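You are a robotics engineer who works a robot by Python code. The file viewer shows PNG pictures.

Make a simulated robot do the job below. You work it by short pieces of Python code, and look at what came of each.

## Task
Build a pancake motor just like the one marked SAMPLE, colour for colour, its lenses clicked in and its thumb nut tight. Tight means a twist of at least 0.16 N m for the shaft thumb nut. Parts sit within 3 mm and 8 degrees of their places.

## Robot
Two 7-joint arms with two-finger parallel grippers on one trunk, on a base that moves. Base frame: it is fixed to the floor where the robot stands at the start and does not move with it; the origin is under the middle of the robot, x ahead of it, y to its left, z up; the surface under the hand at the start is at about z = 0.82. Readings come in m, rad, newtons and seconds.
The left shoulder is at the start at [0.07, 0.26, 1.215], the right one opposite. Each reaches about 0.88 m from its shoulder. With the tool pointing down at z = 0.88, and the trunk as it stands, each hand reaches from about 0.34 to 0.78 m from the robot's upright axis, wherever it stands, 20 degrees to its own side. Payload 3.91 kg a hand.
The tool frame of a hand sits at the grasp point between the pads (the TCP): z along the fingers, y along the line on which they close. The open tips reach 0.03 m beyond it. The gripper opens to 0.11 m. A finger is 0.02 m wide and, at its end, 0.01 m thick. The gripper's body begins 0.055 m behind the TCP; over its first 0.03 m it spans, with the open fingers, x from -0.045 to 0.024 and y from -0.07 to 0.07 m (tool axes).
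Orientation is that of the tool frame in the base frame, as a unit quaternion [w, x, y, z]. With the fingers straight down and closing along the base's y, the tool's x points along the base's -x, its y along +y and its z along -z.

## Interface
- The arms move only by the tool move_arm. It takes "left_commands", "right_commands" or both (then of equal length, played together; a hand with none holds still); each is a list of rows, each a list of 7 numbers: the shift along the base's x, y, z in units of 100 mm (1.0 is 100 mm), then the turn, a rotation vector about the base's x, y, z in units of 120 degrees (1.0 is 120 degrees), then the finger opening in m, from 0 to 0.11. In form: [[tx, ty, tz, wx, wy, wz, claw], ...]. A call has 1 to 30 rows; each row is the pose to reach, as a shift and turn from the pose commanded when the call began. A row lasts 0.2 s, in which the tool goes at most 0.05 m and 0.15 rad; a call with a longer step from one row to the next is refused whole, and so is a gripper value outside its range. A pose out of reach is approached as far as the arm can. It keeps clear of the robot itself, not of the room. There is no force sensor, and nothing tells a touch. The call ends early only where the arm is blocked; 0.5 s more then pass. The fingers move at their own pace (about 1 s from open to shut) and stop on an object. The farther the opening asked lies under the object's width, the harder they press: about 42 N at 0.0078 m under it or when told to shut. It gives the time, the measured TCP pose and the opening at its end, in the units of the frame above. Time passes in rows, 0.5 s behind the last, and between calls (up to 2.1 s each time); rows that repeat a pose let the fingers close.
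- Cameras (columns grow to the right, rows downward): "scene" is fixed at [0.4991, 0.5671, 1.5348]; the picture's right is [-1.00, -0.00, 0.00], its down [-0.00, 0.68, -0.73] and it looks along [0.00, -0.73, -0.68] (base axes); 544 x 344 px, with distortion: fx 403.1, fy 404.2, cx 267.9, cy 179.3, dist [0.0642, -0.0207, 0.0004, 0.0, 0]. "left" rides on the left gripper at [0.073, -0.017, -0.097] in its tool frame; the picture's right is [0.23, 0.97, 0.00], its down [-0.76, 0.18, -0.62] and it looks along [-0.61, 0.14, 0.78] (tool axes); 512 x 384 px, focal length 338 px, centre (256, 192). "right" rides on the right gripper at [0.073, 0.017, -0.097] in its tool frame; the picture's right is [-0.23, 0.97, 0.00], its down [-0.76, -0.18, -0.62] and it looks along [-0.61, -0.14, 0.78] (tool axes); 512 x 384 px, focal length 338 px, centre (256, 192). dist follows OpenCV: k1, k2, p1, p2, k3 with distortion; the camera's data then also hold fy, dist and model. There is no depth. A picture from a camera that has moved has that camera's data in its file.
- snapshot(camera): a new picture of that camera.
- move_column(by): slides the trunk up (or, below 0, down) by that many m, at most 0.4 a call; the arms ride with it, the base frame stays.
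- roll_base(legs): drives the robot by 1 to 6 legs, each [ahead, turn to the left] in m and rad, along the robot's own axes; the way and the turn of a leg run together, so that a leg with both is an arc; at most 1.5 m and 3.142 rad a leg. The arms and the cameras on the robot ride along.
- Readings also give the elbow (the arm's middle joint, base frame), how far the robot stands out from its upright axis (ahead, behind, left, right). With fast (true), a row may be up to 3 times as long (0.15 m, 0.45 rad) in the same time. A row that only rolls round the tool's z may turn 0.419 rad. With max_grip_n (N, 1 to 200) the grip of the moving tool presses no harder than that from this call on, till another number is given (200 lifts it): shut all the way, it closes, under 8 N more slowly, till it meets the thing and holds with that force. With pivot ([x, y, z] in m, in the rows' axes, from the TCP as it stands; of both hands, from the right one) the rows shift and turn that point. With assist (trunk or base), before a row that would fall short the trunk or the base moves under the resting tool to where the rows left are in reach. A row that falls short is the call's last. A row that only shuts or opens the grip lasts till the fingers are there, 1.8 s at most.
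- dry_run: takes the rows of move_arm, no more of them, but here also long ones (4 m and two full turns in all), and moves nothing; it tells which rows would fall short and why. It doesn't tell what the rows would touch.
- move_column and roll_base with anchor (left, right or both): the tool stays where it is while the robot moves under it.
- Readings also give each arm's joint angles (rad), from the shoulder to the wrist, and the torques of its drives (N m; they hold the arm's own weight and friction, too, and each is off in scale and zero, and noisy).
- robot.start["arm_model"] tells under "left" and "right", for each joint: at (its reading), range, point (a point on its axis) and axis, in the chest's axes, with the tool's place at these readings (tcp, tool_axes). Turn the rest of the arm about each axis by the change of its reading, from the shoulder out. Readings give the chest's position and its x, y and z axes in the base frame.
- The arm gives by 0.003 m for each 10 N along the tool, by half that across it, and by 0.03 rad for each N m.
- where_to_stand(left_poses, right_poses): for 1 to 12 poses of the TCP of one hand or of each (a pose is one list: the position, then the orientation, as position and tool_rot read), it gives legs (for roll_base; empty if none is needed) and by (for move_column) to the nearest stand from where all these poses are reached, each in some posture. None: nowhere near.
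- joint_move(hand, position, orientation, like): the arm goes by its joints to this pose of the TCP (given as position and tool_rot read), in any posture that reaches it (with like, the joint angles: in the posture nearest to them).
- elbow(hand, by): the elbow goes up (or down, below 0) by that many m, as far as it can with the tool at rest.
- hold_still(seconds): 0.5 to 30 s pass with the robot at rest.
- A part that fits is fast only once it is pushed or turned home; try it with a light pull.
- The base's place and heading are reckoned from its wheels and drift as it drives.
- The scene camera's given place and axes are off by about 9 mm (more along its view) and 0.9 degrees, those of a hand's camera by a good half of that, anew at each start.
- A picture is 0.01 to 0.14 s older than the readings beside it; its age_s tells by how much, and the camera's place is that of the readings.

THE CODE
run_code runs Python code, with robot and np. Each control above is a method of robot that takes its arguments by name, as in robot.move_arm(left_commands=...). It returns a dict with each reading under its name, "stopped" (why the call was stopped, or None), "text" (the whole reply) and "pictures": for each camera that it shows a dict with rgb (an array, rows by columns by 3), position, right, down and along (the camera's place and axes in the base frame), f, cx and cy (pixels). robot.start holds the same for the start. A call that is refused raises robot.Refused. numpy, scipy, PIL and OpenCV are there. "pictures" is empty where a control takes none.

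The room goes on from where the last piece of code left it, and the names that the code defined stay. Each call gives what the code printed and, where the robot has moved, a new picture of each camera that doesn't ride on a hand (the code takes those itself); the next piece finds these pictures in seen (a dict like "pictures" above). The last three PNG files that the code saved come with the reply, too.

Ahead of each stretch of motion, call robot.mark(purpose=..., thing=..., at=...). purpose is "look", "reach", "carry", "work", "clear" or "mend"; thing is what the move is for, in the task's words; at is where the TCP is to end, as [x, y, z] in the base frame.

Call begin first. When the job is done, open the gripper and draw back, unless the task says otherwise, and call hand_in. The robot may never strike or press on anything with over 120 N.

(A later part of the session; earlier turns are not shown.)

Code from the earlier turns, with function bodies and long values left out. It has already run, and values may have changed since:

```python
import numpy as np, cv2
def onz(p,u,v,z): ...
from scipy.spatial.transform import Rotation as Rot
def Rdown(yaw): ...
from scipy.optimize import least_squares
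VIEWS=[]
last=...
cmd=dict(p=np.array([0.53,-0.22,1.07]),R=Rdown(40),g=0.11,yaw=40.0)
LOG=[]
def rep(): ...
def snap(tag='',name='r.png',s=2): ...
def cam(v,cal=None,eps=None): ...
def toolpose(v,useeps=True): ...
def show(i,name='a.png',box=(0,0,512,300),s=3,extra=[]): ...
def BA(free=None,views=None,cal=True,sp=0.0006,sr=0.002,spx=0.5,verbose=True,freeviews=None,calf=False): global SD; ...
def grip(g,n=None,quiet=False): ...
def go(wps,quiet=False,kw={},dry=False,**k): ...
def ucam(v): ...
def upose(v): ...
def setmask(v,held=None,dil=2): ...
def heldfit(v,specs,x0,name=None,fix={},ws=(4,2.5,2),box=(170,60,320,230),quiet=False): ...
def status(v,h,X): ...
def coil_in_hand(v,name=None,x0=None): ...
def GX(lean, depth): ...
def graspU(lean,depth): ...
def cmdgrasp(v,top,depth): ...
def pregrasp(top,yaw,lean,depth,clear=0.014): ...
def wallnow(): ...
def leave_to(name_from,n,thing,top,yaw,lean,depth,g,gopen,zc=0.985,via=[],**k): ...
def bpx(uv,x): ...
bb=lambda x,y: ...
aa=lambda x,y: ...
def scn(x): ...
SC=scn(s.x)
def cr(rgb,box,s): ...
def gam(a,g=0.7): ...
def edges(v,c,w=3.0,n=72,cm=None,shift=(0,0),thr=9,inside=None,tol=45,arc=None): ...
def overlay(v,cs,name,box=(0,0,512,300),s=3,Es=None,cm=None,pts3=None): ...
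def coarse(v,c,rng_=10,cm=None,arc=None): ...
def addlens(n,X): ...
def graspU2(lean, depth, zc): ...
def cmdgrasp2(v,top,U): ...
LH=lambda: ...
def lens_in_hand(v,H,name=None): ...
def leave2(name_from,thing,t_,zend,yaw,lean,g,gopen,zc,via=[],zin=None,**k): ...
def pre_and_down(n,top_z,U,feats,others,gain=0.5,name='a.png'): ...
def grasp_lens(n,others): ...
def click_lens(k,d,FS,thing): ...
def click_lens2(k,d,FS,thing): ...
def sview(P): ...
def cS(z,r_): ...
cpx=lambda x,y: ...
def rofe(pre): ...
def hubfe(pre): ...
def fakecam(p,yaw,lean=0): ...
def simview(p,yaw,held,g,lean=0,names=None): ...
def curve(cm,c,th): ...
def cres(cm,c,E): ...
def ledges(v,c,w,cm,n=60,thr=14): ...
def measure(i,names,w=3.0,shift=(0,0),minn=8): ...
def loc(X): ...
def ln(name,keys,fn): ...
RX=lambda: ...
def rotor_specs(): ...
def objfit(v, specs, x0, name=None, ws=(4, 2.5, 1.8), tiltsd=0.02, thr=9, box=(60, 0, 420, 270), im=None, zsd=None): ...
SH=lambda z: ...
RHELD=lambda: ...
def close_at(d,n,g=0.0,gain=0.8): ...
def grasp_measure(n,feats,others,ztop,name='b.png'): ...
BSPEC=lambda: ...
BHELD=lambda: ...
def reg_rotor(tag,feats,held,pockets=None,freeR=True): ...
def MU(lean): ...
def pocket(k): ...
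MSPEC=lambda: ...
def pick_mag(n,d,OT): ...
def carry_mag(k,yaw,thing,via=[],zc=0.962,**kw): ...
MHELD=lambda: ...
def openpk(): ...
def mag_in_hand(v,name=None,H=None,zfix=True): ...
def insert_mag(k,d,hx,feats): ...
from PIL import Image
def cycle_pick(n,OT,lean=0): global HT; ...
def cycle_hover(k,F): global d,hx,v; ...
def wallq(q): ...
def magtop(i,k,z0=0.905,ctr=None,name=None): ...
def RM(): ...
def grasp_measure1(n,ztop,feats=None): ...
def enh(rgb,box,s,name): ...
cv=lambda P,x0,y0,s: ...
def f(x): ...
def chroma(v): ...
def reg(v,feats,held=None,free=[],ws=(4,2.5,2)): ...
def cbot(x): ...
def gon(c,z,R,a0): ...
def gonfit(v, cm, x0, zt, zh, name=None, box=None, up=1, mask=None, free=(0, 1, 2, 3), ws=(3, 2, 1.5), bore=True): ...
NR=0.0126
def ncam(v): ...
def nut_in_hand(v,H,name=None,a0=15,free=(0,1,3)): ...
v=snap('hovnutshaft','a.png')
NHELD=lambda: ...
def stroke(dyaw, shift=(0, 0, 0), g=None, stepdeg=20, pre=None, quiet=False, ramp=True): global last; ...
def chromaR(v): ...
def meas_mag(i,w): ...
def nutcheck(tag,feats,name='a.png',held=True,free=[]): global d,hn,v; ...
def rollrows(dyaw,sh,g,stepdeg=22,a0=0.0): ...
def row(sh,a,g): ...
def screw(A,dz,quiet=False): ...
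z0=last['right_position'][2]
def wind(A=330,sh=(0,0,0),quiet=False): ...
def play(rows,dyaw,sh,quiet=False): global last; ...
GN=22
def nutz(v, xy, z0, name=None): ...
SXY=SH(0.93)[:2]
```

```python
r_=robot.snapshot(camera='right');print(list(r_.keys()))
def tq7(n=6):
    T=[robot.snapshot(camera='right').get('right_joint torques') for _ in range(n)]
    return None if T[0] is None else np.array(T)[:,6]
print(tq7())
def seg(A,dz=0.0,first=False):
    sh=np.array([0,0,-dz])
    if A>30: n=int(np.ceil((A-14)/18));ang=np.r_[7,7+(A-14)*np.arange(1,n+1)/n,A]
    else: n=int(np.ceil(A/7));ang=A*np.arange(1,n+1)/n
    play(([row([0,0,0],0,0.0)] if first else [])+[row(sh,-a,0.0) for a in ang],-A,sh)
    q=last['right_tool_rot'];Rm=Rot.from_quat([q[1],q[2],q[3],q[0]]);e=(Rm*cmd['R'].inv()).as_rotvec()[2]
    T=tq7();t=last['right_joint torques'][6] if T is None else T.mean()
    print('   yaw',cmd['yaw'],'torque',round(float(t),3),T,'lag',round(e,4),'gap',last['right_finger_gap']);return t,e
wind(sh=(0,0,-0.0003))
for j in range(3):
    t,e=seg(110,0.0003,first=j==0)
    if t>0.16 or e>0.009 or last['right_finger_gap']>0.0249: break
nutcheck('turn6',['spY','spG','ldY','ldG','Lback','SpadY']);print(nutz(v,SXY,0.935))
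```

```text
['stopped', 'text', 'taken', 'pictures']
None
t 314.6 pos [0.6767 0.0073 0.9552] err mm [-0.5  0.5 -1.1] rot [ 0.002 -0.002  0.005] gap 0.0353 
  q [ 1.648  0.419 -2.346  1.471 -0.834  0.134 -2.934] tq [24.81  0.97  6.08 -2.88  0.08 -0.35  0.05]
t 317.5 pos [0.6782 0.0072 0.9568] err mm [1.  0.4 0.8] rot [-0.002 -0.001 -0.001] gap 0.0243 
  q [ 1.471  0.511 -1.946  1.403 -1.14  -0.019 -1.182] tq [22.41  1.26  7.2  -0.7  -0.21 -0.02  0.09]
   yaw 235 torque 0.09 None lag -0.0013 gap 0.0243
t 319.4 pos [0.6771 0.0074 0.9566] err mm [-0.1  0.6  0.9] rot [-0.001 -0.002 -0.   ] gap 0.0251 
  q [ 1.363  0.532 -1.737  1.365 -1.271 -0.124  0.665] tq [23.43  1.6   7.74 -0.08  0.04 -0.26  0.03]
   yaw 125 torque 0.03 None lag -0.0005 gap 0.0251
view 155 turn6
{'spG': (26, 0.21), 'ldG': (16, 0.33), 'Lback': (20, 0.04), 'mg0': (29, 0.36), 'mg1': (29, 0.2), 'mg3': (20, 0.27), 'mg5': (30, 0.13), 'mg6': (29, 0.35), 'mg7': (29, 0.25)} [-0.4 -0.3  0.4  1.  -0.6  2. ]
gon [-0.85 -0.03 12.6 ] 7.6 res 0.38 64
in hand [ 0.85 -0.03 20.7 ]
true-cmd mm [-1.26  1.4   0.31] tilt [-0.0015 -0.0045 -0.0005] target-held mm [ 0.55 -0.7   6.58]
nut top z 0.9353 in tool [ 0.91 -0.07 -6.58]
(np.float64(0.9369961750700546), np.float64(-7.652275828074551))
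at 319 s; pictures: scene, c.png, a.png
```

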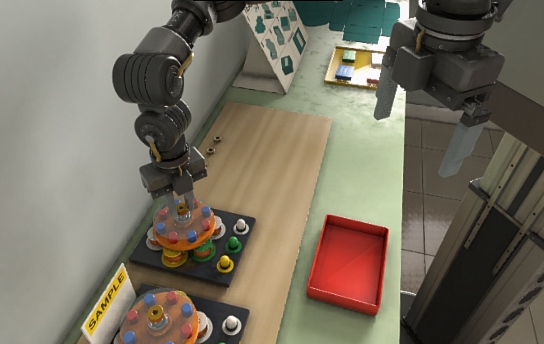

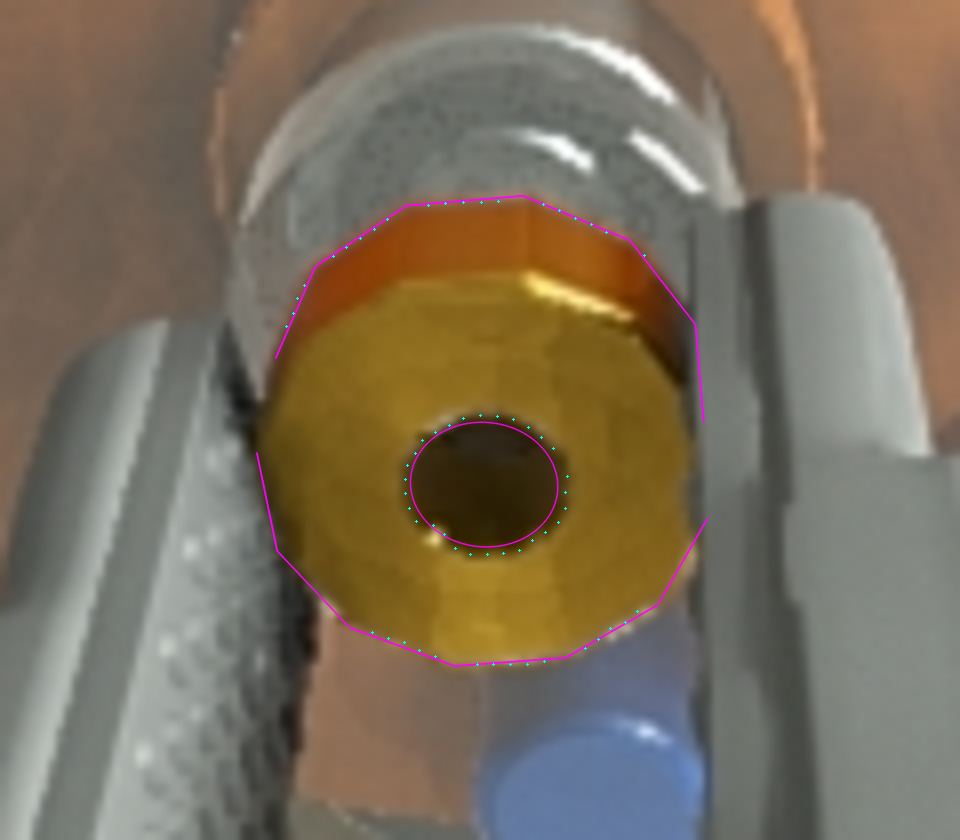

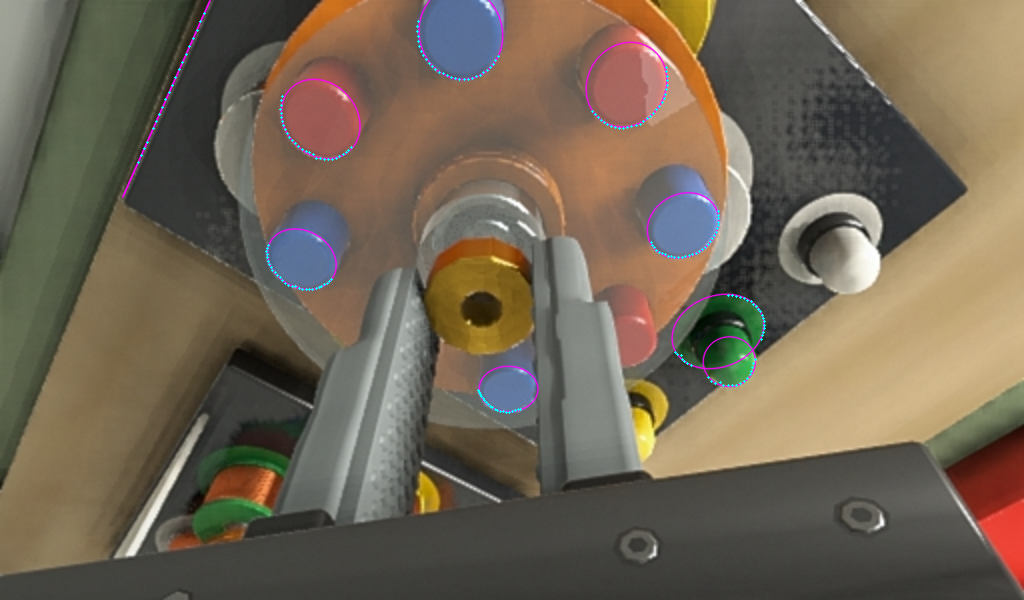

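```python
GN=200
def twist(A,first=False):
    n=int(np.ceil(A/4));ang=A*np.arange(1,n+1)/n
    play(([row([0,0,0],0,0.0)] if first else [])+[row([0,0,0],-a,0.0) for a in ang],-A,[0,0,0])
    q=last['right_tool_rot'];Rm=Rot.from_quat([q[1],q[2],q[3],q[0]]);e=(Rm*cmd['R'].inv()).as_rotvec()[2]
    print('   yaw',cmd['yaw'],'torque',last['right_joint torques'][6],'lag',round(e,4),'gap',last['right_finger_gap'])
def nutang(tag,name='c.png'):
    v=snap(tag,None);setmask(v,NHELD());best=None
    import io,contextlib
    for a0 in (7.5,15,22.5,30):
        buf=io.StringIO()
        with contextlib.redirect_stdout(buf): h,x=nut_in_hand(v,np.array([0.0005,0,0.0207]),None,a0=a0)
        res=float(buf.getvalue().split('res')[1].split()[0])
        if best is None or res<best[0]: best=(res,x[3])
    h,x=nut_in_hand(v,np.array([0.0005,0,0.0207]),name,a0=best[1])
    print('nut past flat',round((x[3]-15+10)%30-10,1),'nut world angle mod 30',round((x[3]+cmd['yaw'])%30,1));return v
print('before: world',(7.6+125)%30)
twist(14,first=True)
v=nutang('tw1')
```

```text
before: world 12.599999999999994
t 320.7 pos [0.676  0.007  0.9552] err mm [-1.2  0.2 -0.5] rot [-0.006 -0.001  0.011] gap 0.0244 
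  q [ 1.37   0.534 -1.733  1.377 -1.279 -0.124  0.904] tq [22.42  0.79  7.41 -0.4   0.13  0.21  0.27]
   yaw 111 torque 0.27 lag 0.0105 gap 0.0244
view 156 tw1
gon [-1.65 -0.13 12.6 ] 17.4 res 0.35 59
nut past flat 2.4 nut world angle mod 30 8.4
at 321 s; pictures: scene, c.png
```

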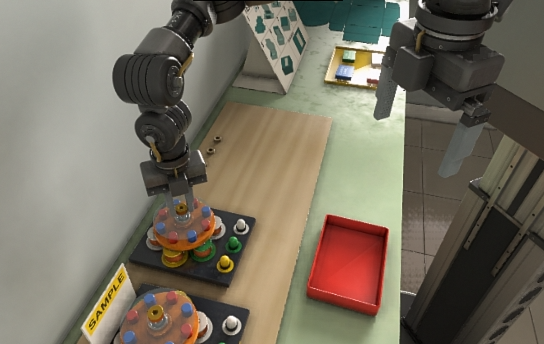

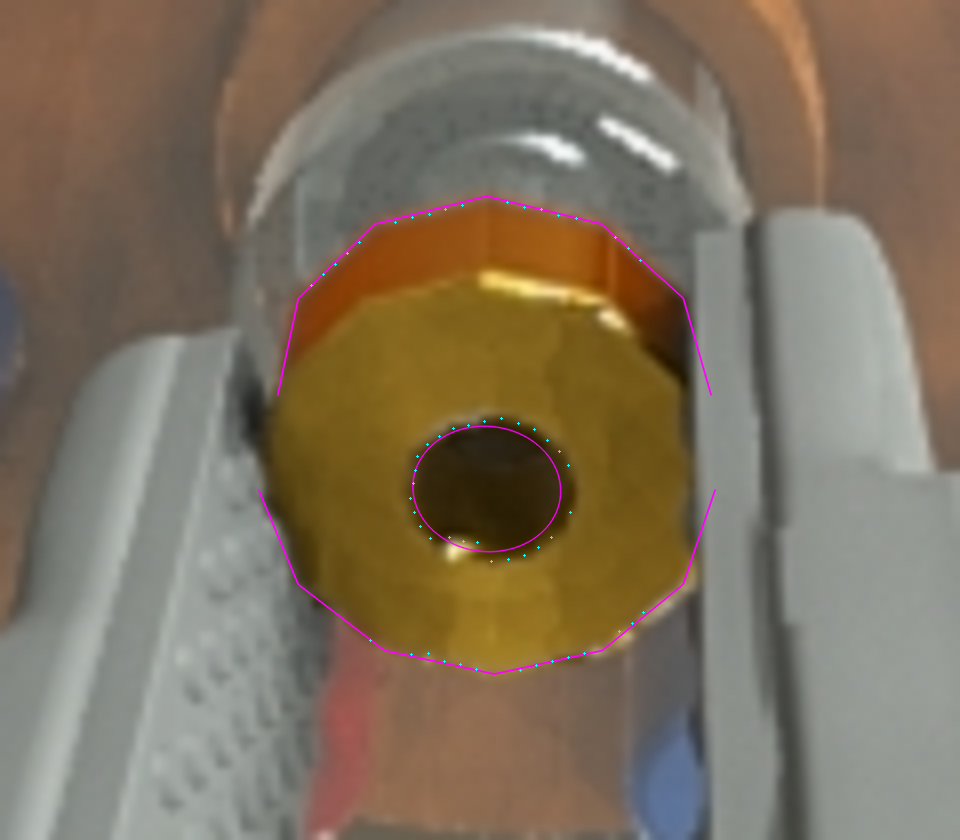

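```python
twist(4)
v=nutang('tw2')
```

```text
t 321.2 pos [0.6767 0.0094 0.9569] err mm [-0.5  2.6  1.2] rot [-0.004 -0.005  0.017] gap 0.0243 
  q [ 1.365  0.534 -1.721  1.375 -1.288 -0.133  0.967] tq [22.27  3.17  7.31 -0.7  -0.45  0.08  0.47]
   yaw 107 torque 0.47 lag 0.0171 gap 0.0243
view 157 tw2
gon [-2.47 -0.09 12.6 ] 21.4 res 0.37 60
nut past flat 6.4 nut world angle mod 30 8.4
at 321 s; pictures: scene, c.png
```

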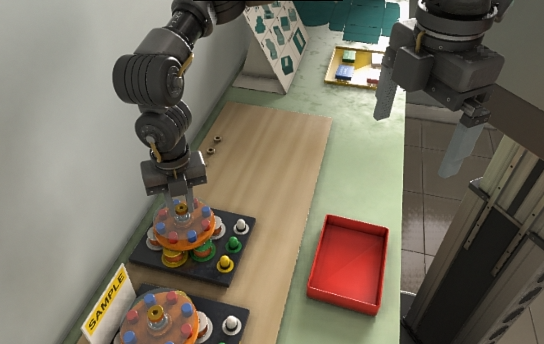

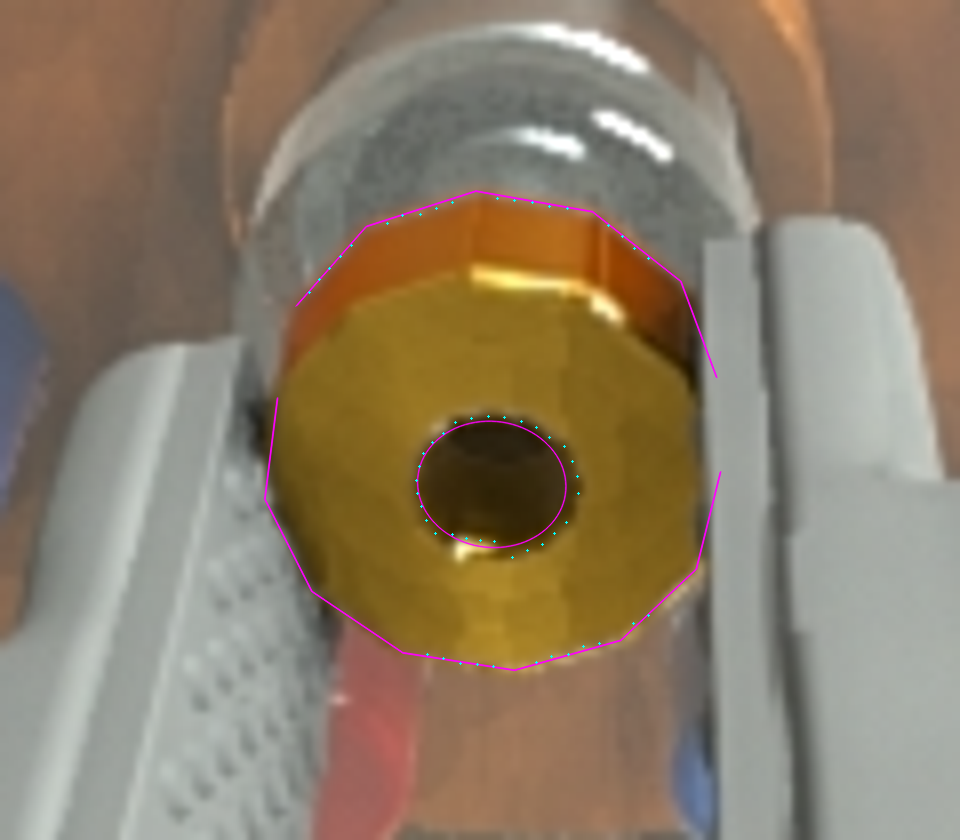

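```python
tgt=np.array([0.585,-0.02,1.07])
robot.mark(purpose='clear',thing='thumb nut',at=[float(x) for x in tgt])
grip(0.045,quiet=True)
v=snap('relnut',None);VRN=v['i']
go([np.r_[cmd['p'][:2],1.02],tgt],yaw=45,g=0.09,gfrom=0.3,yfrom=0.25,yto=1.0,rad=0.035)
v=snap('final','a.png')
Image.fromarray(VIEWS[VRN]['rgb']).resize((1024,768),Image.LANCZOS).save('b.png')
sc=robot.snapshot(camera='scene')['pictures']['scene']
Image.fromarray(sc['rgb']).crop((70,180,290,344)).resize((1320,984),Image.LANCZOS).save('s.png')
```

```text
view 158 relnut
t 325.1 pos [ 0.5848 -0.0203  1.0709] err mm [-0.2 -0.3  0.9] rot [ 0.001 -0.002 -0.001] gap 0.0893 
  q [ 1.763  0.641 -1.99   2.019 -1.23   0.005  2.58 ] tq [20.98  0.28  7.74 -1.58 -0.02 -0.3   0.  ]
view 159 final
at 325 s; pictures: scene, a.png, b.png, s.png
```

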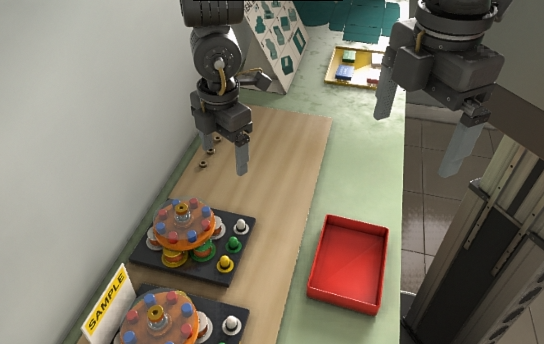

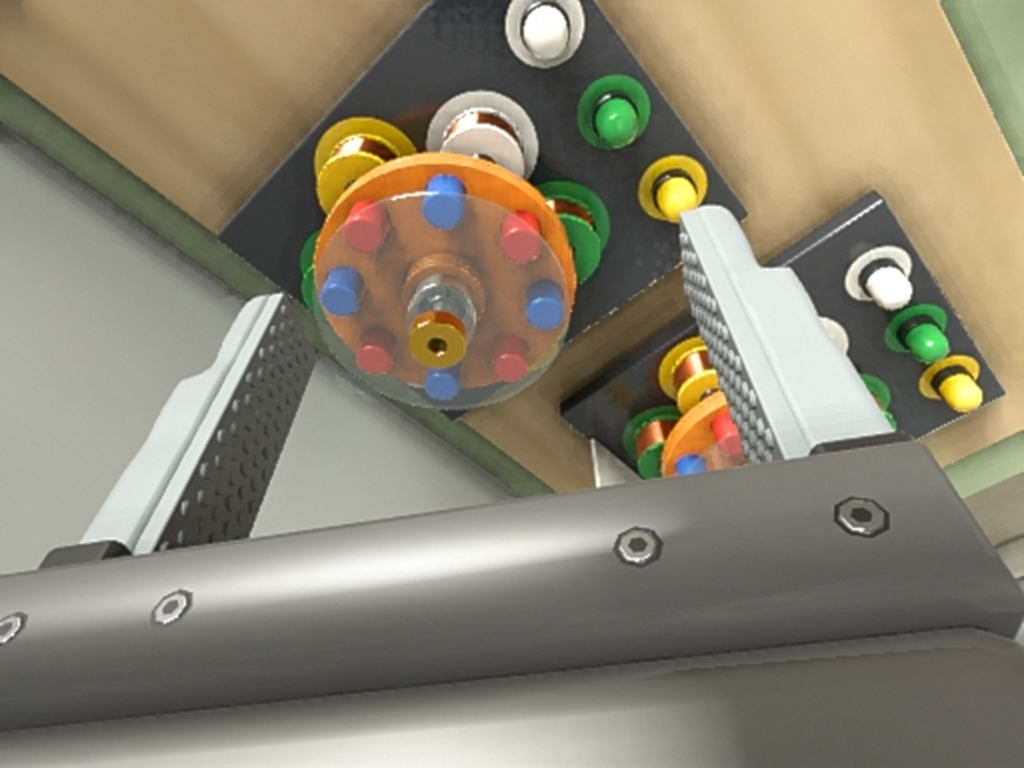

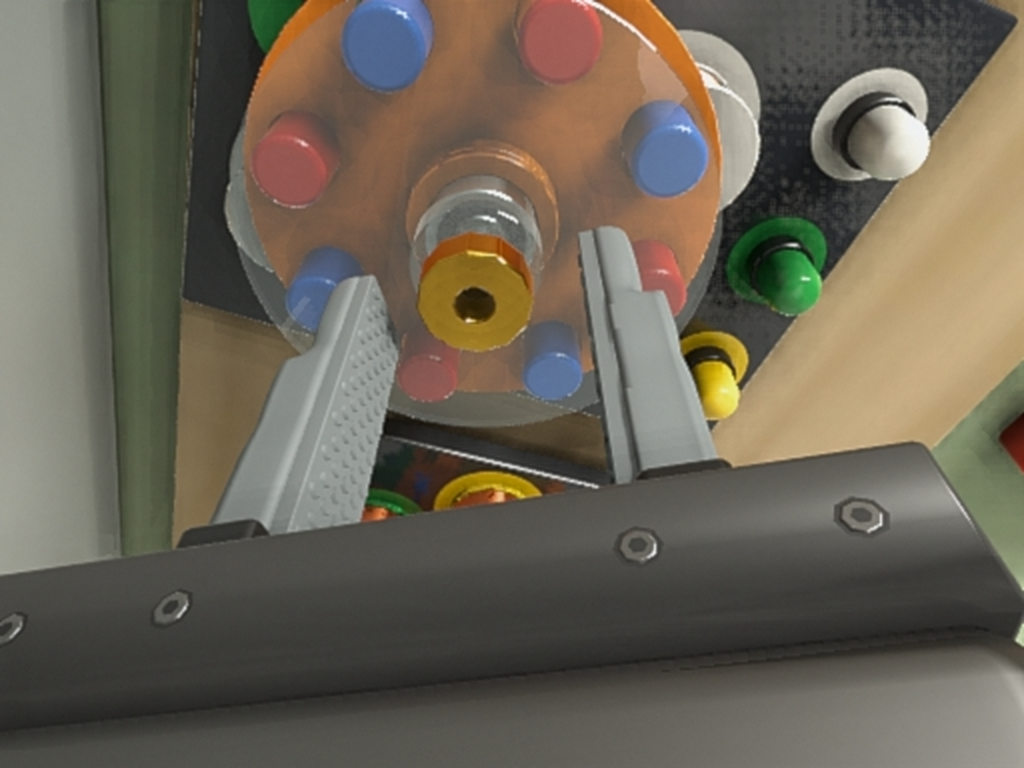

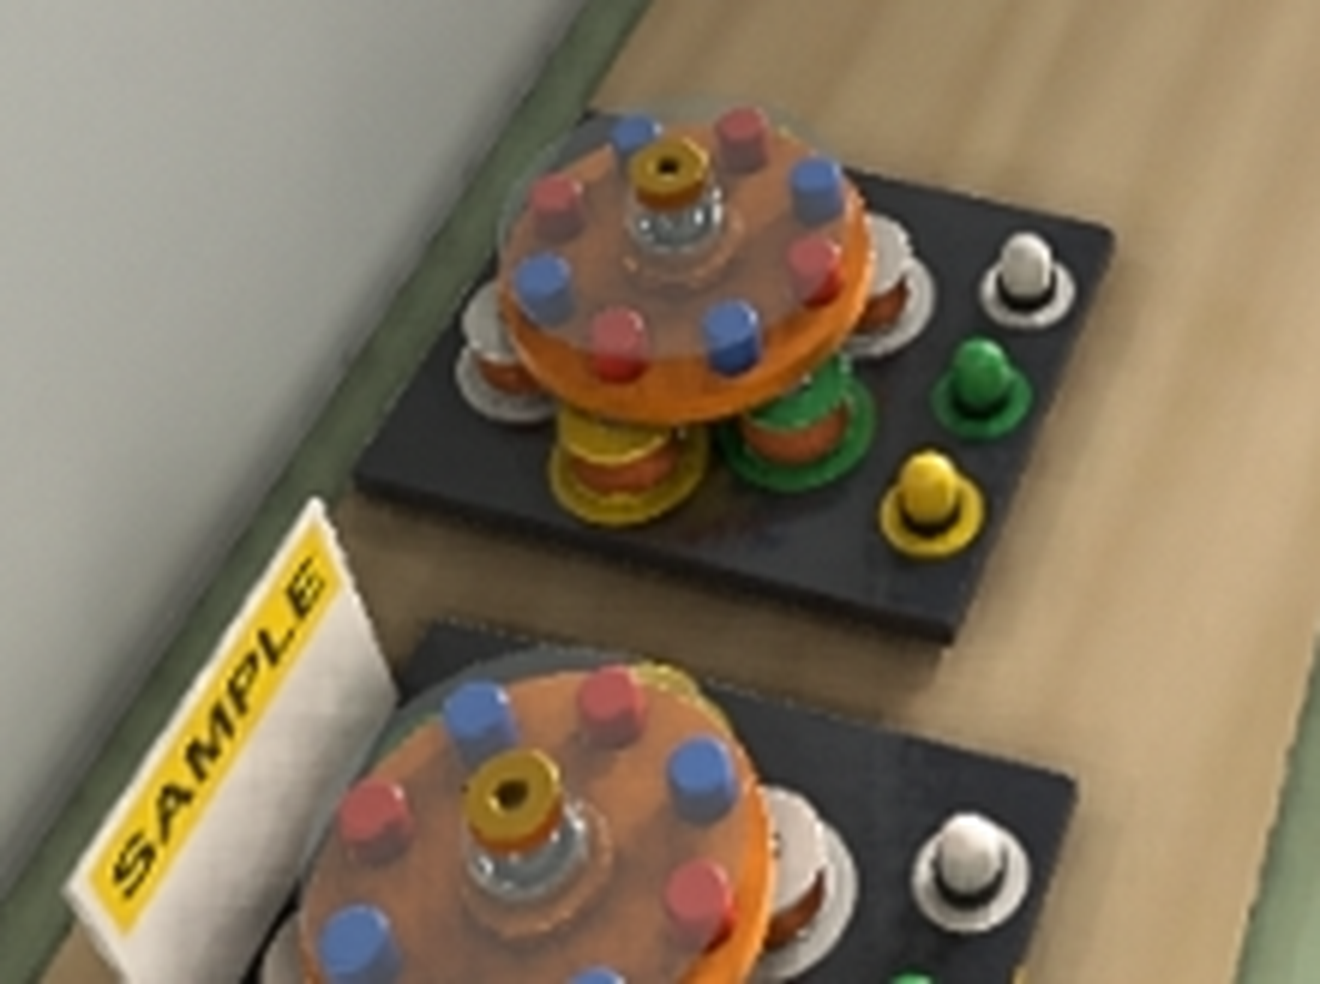

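```python
def chk(P,ks,nut):
    U=cv(P,70,180,6);X=np.array([onz(SC,u,w,0.9065) for u,w in U])[:,:2];a=np.radians(-16+45*np.array(ks))
    s=least_squares(lambda x:(X-(x[:2]+x[3]*np.c_[np.cos(a+x[2]),np.sin(a+x[2])])).ravel(),[*X.mean(0),0,0.0487],x_scale=0.001).x
    u,w=cv([nut],70,180,6)[0];z=least_squares(lambda z:onz(SC,u,w,z[0])[:2]-s[:2],[0.934],x_scale=0.001)
    print('centre',s[:2].round(4),'angle',np.degrees(s[2]).round(1),'R',s[3].round(4),'nut top',z.x.round(4),'miss mm',(z.fun*1000).round(1))
chk([(636,130),(742,124),(817,175),(815,256),(732,320),(617,327),(543,275),(556,194)],[7,6,5,4,3,2,1,0],(668,165))
chk([(476,704),(610,690),(701,762),(698,887),(355,934),(373,805)],[7,6,5,4,1,0],(513,793))
i=v['i'];setmask(v)
FF=['spW','spG','spY','padY','padWn','Lback','Lfront','SspW','SspY','SspG','ldW','ldG','ldY','cY','cWn','cGn']
for w in (4,2.5,1.8):
    measure(i,FF,w=w);meas_mag(i,w);r_=BA(free=[],views=[i],cal=False,sp=0.0015,sr=0.003,verbose=False)
print({k_[1]:(len(x),round(float(np.median(np.abs(x))),2)) for k_,x in r_.items()})
show(i,'a.png',(90,0,400,220),4)
```

```text
centre [0.6759 0.0077] angle -0.8 R 0.049 nut top [0.9365] miss mm [0.9 0.3]
centre [0.6811 0.2347] angle 1.5 R 0.0491 nut top [0.9354] miss mm [0.4 0.2]
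{'spW': (23, 0.33), 'spG': (33, 0.1), 'spY': (23, 0.05), 'padY': (30, 0.09), 'padWn': (37, 0.08), 'Lback': (32, 0.31), 'Lfront': (42, 0.05), 'SspW': (19, 0.12), 'SspG': (9, 0.1), 'ldW': (14, 0.17), 'ldG': (13, 0.59), 'cY': (11, 0.41), 'cGn': (14, 0.27), 'mg0': (29, 0.03), 'mg1': (29, 0.22), 'mg2': (29, 0.21), 'mg3': (29, 0.34), 'mg4': (28, 0.3), 'mg5': (29, 0.18), 'mg6': (29, 0.33), 'mg7': (29, 0.17), 'SspY': (10, 0.07)}
at 325 s; pictures: a.png
```

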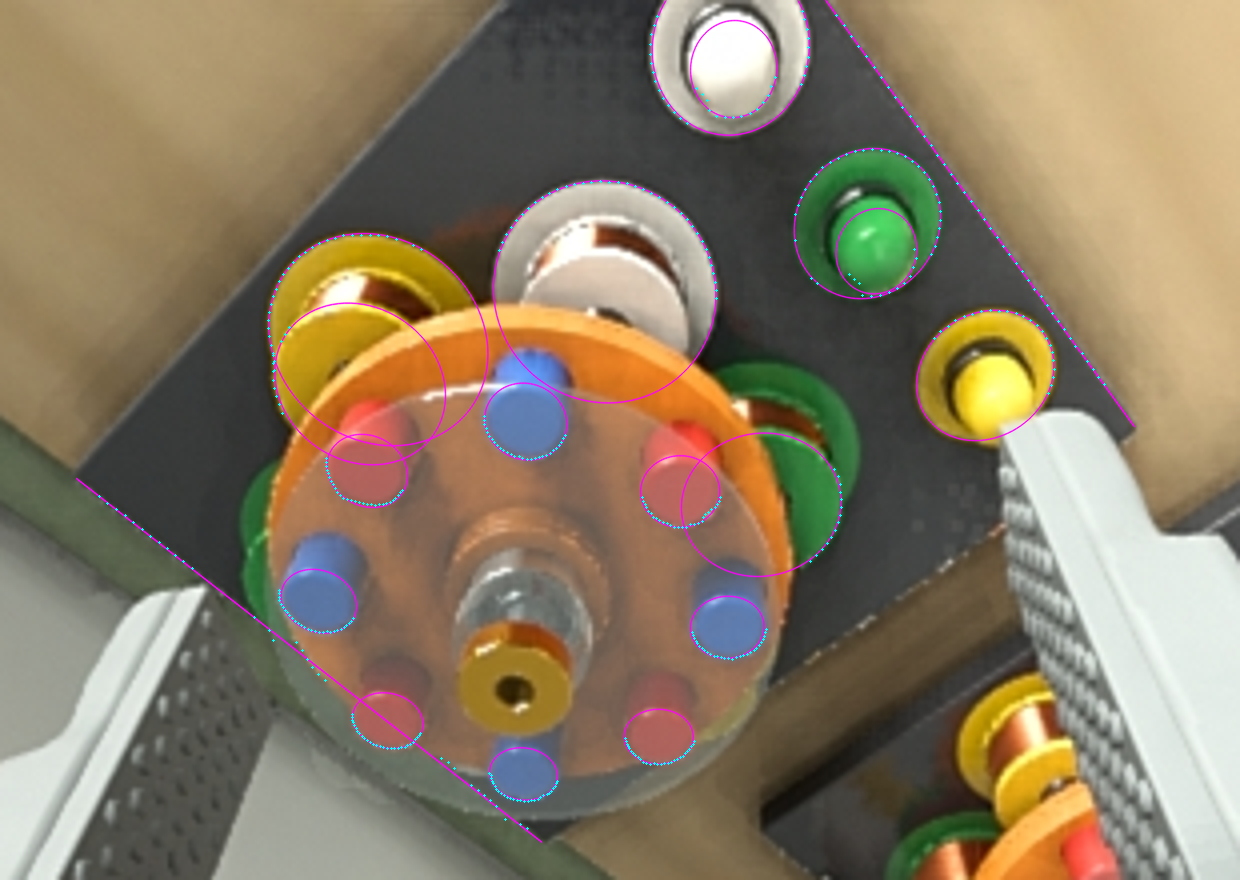

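Request:
hand_in()

```text
Handed in.
```

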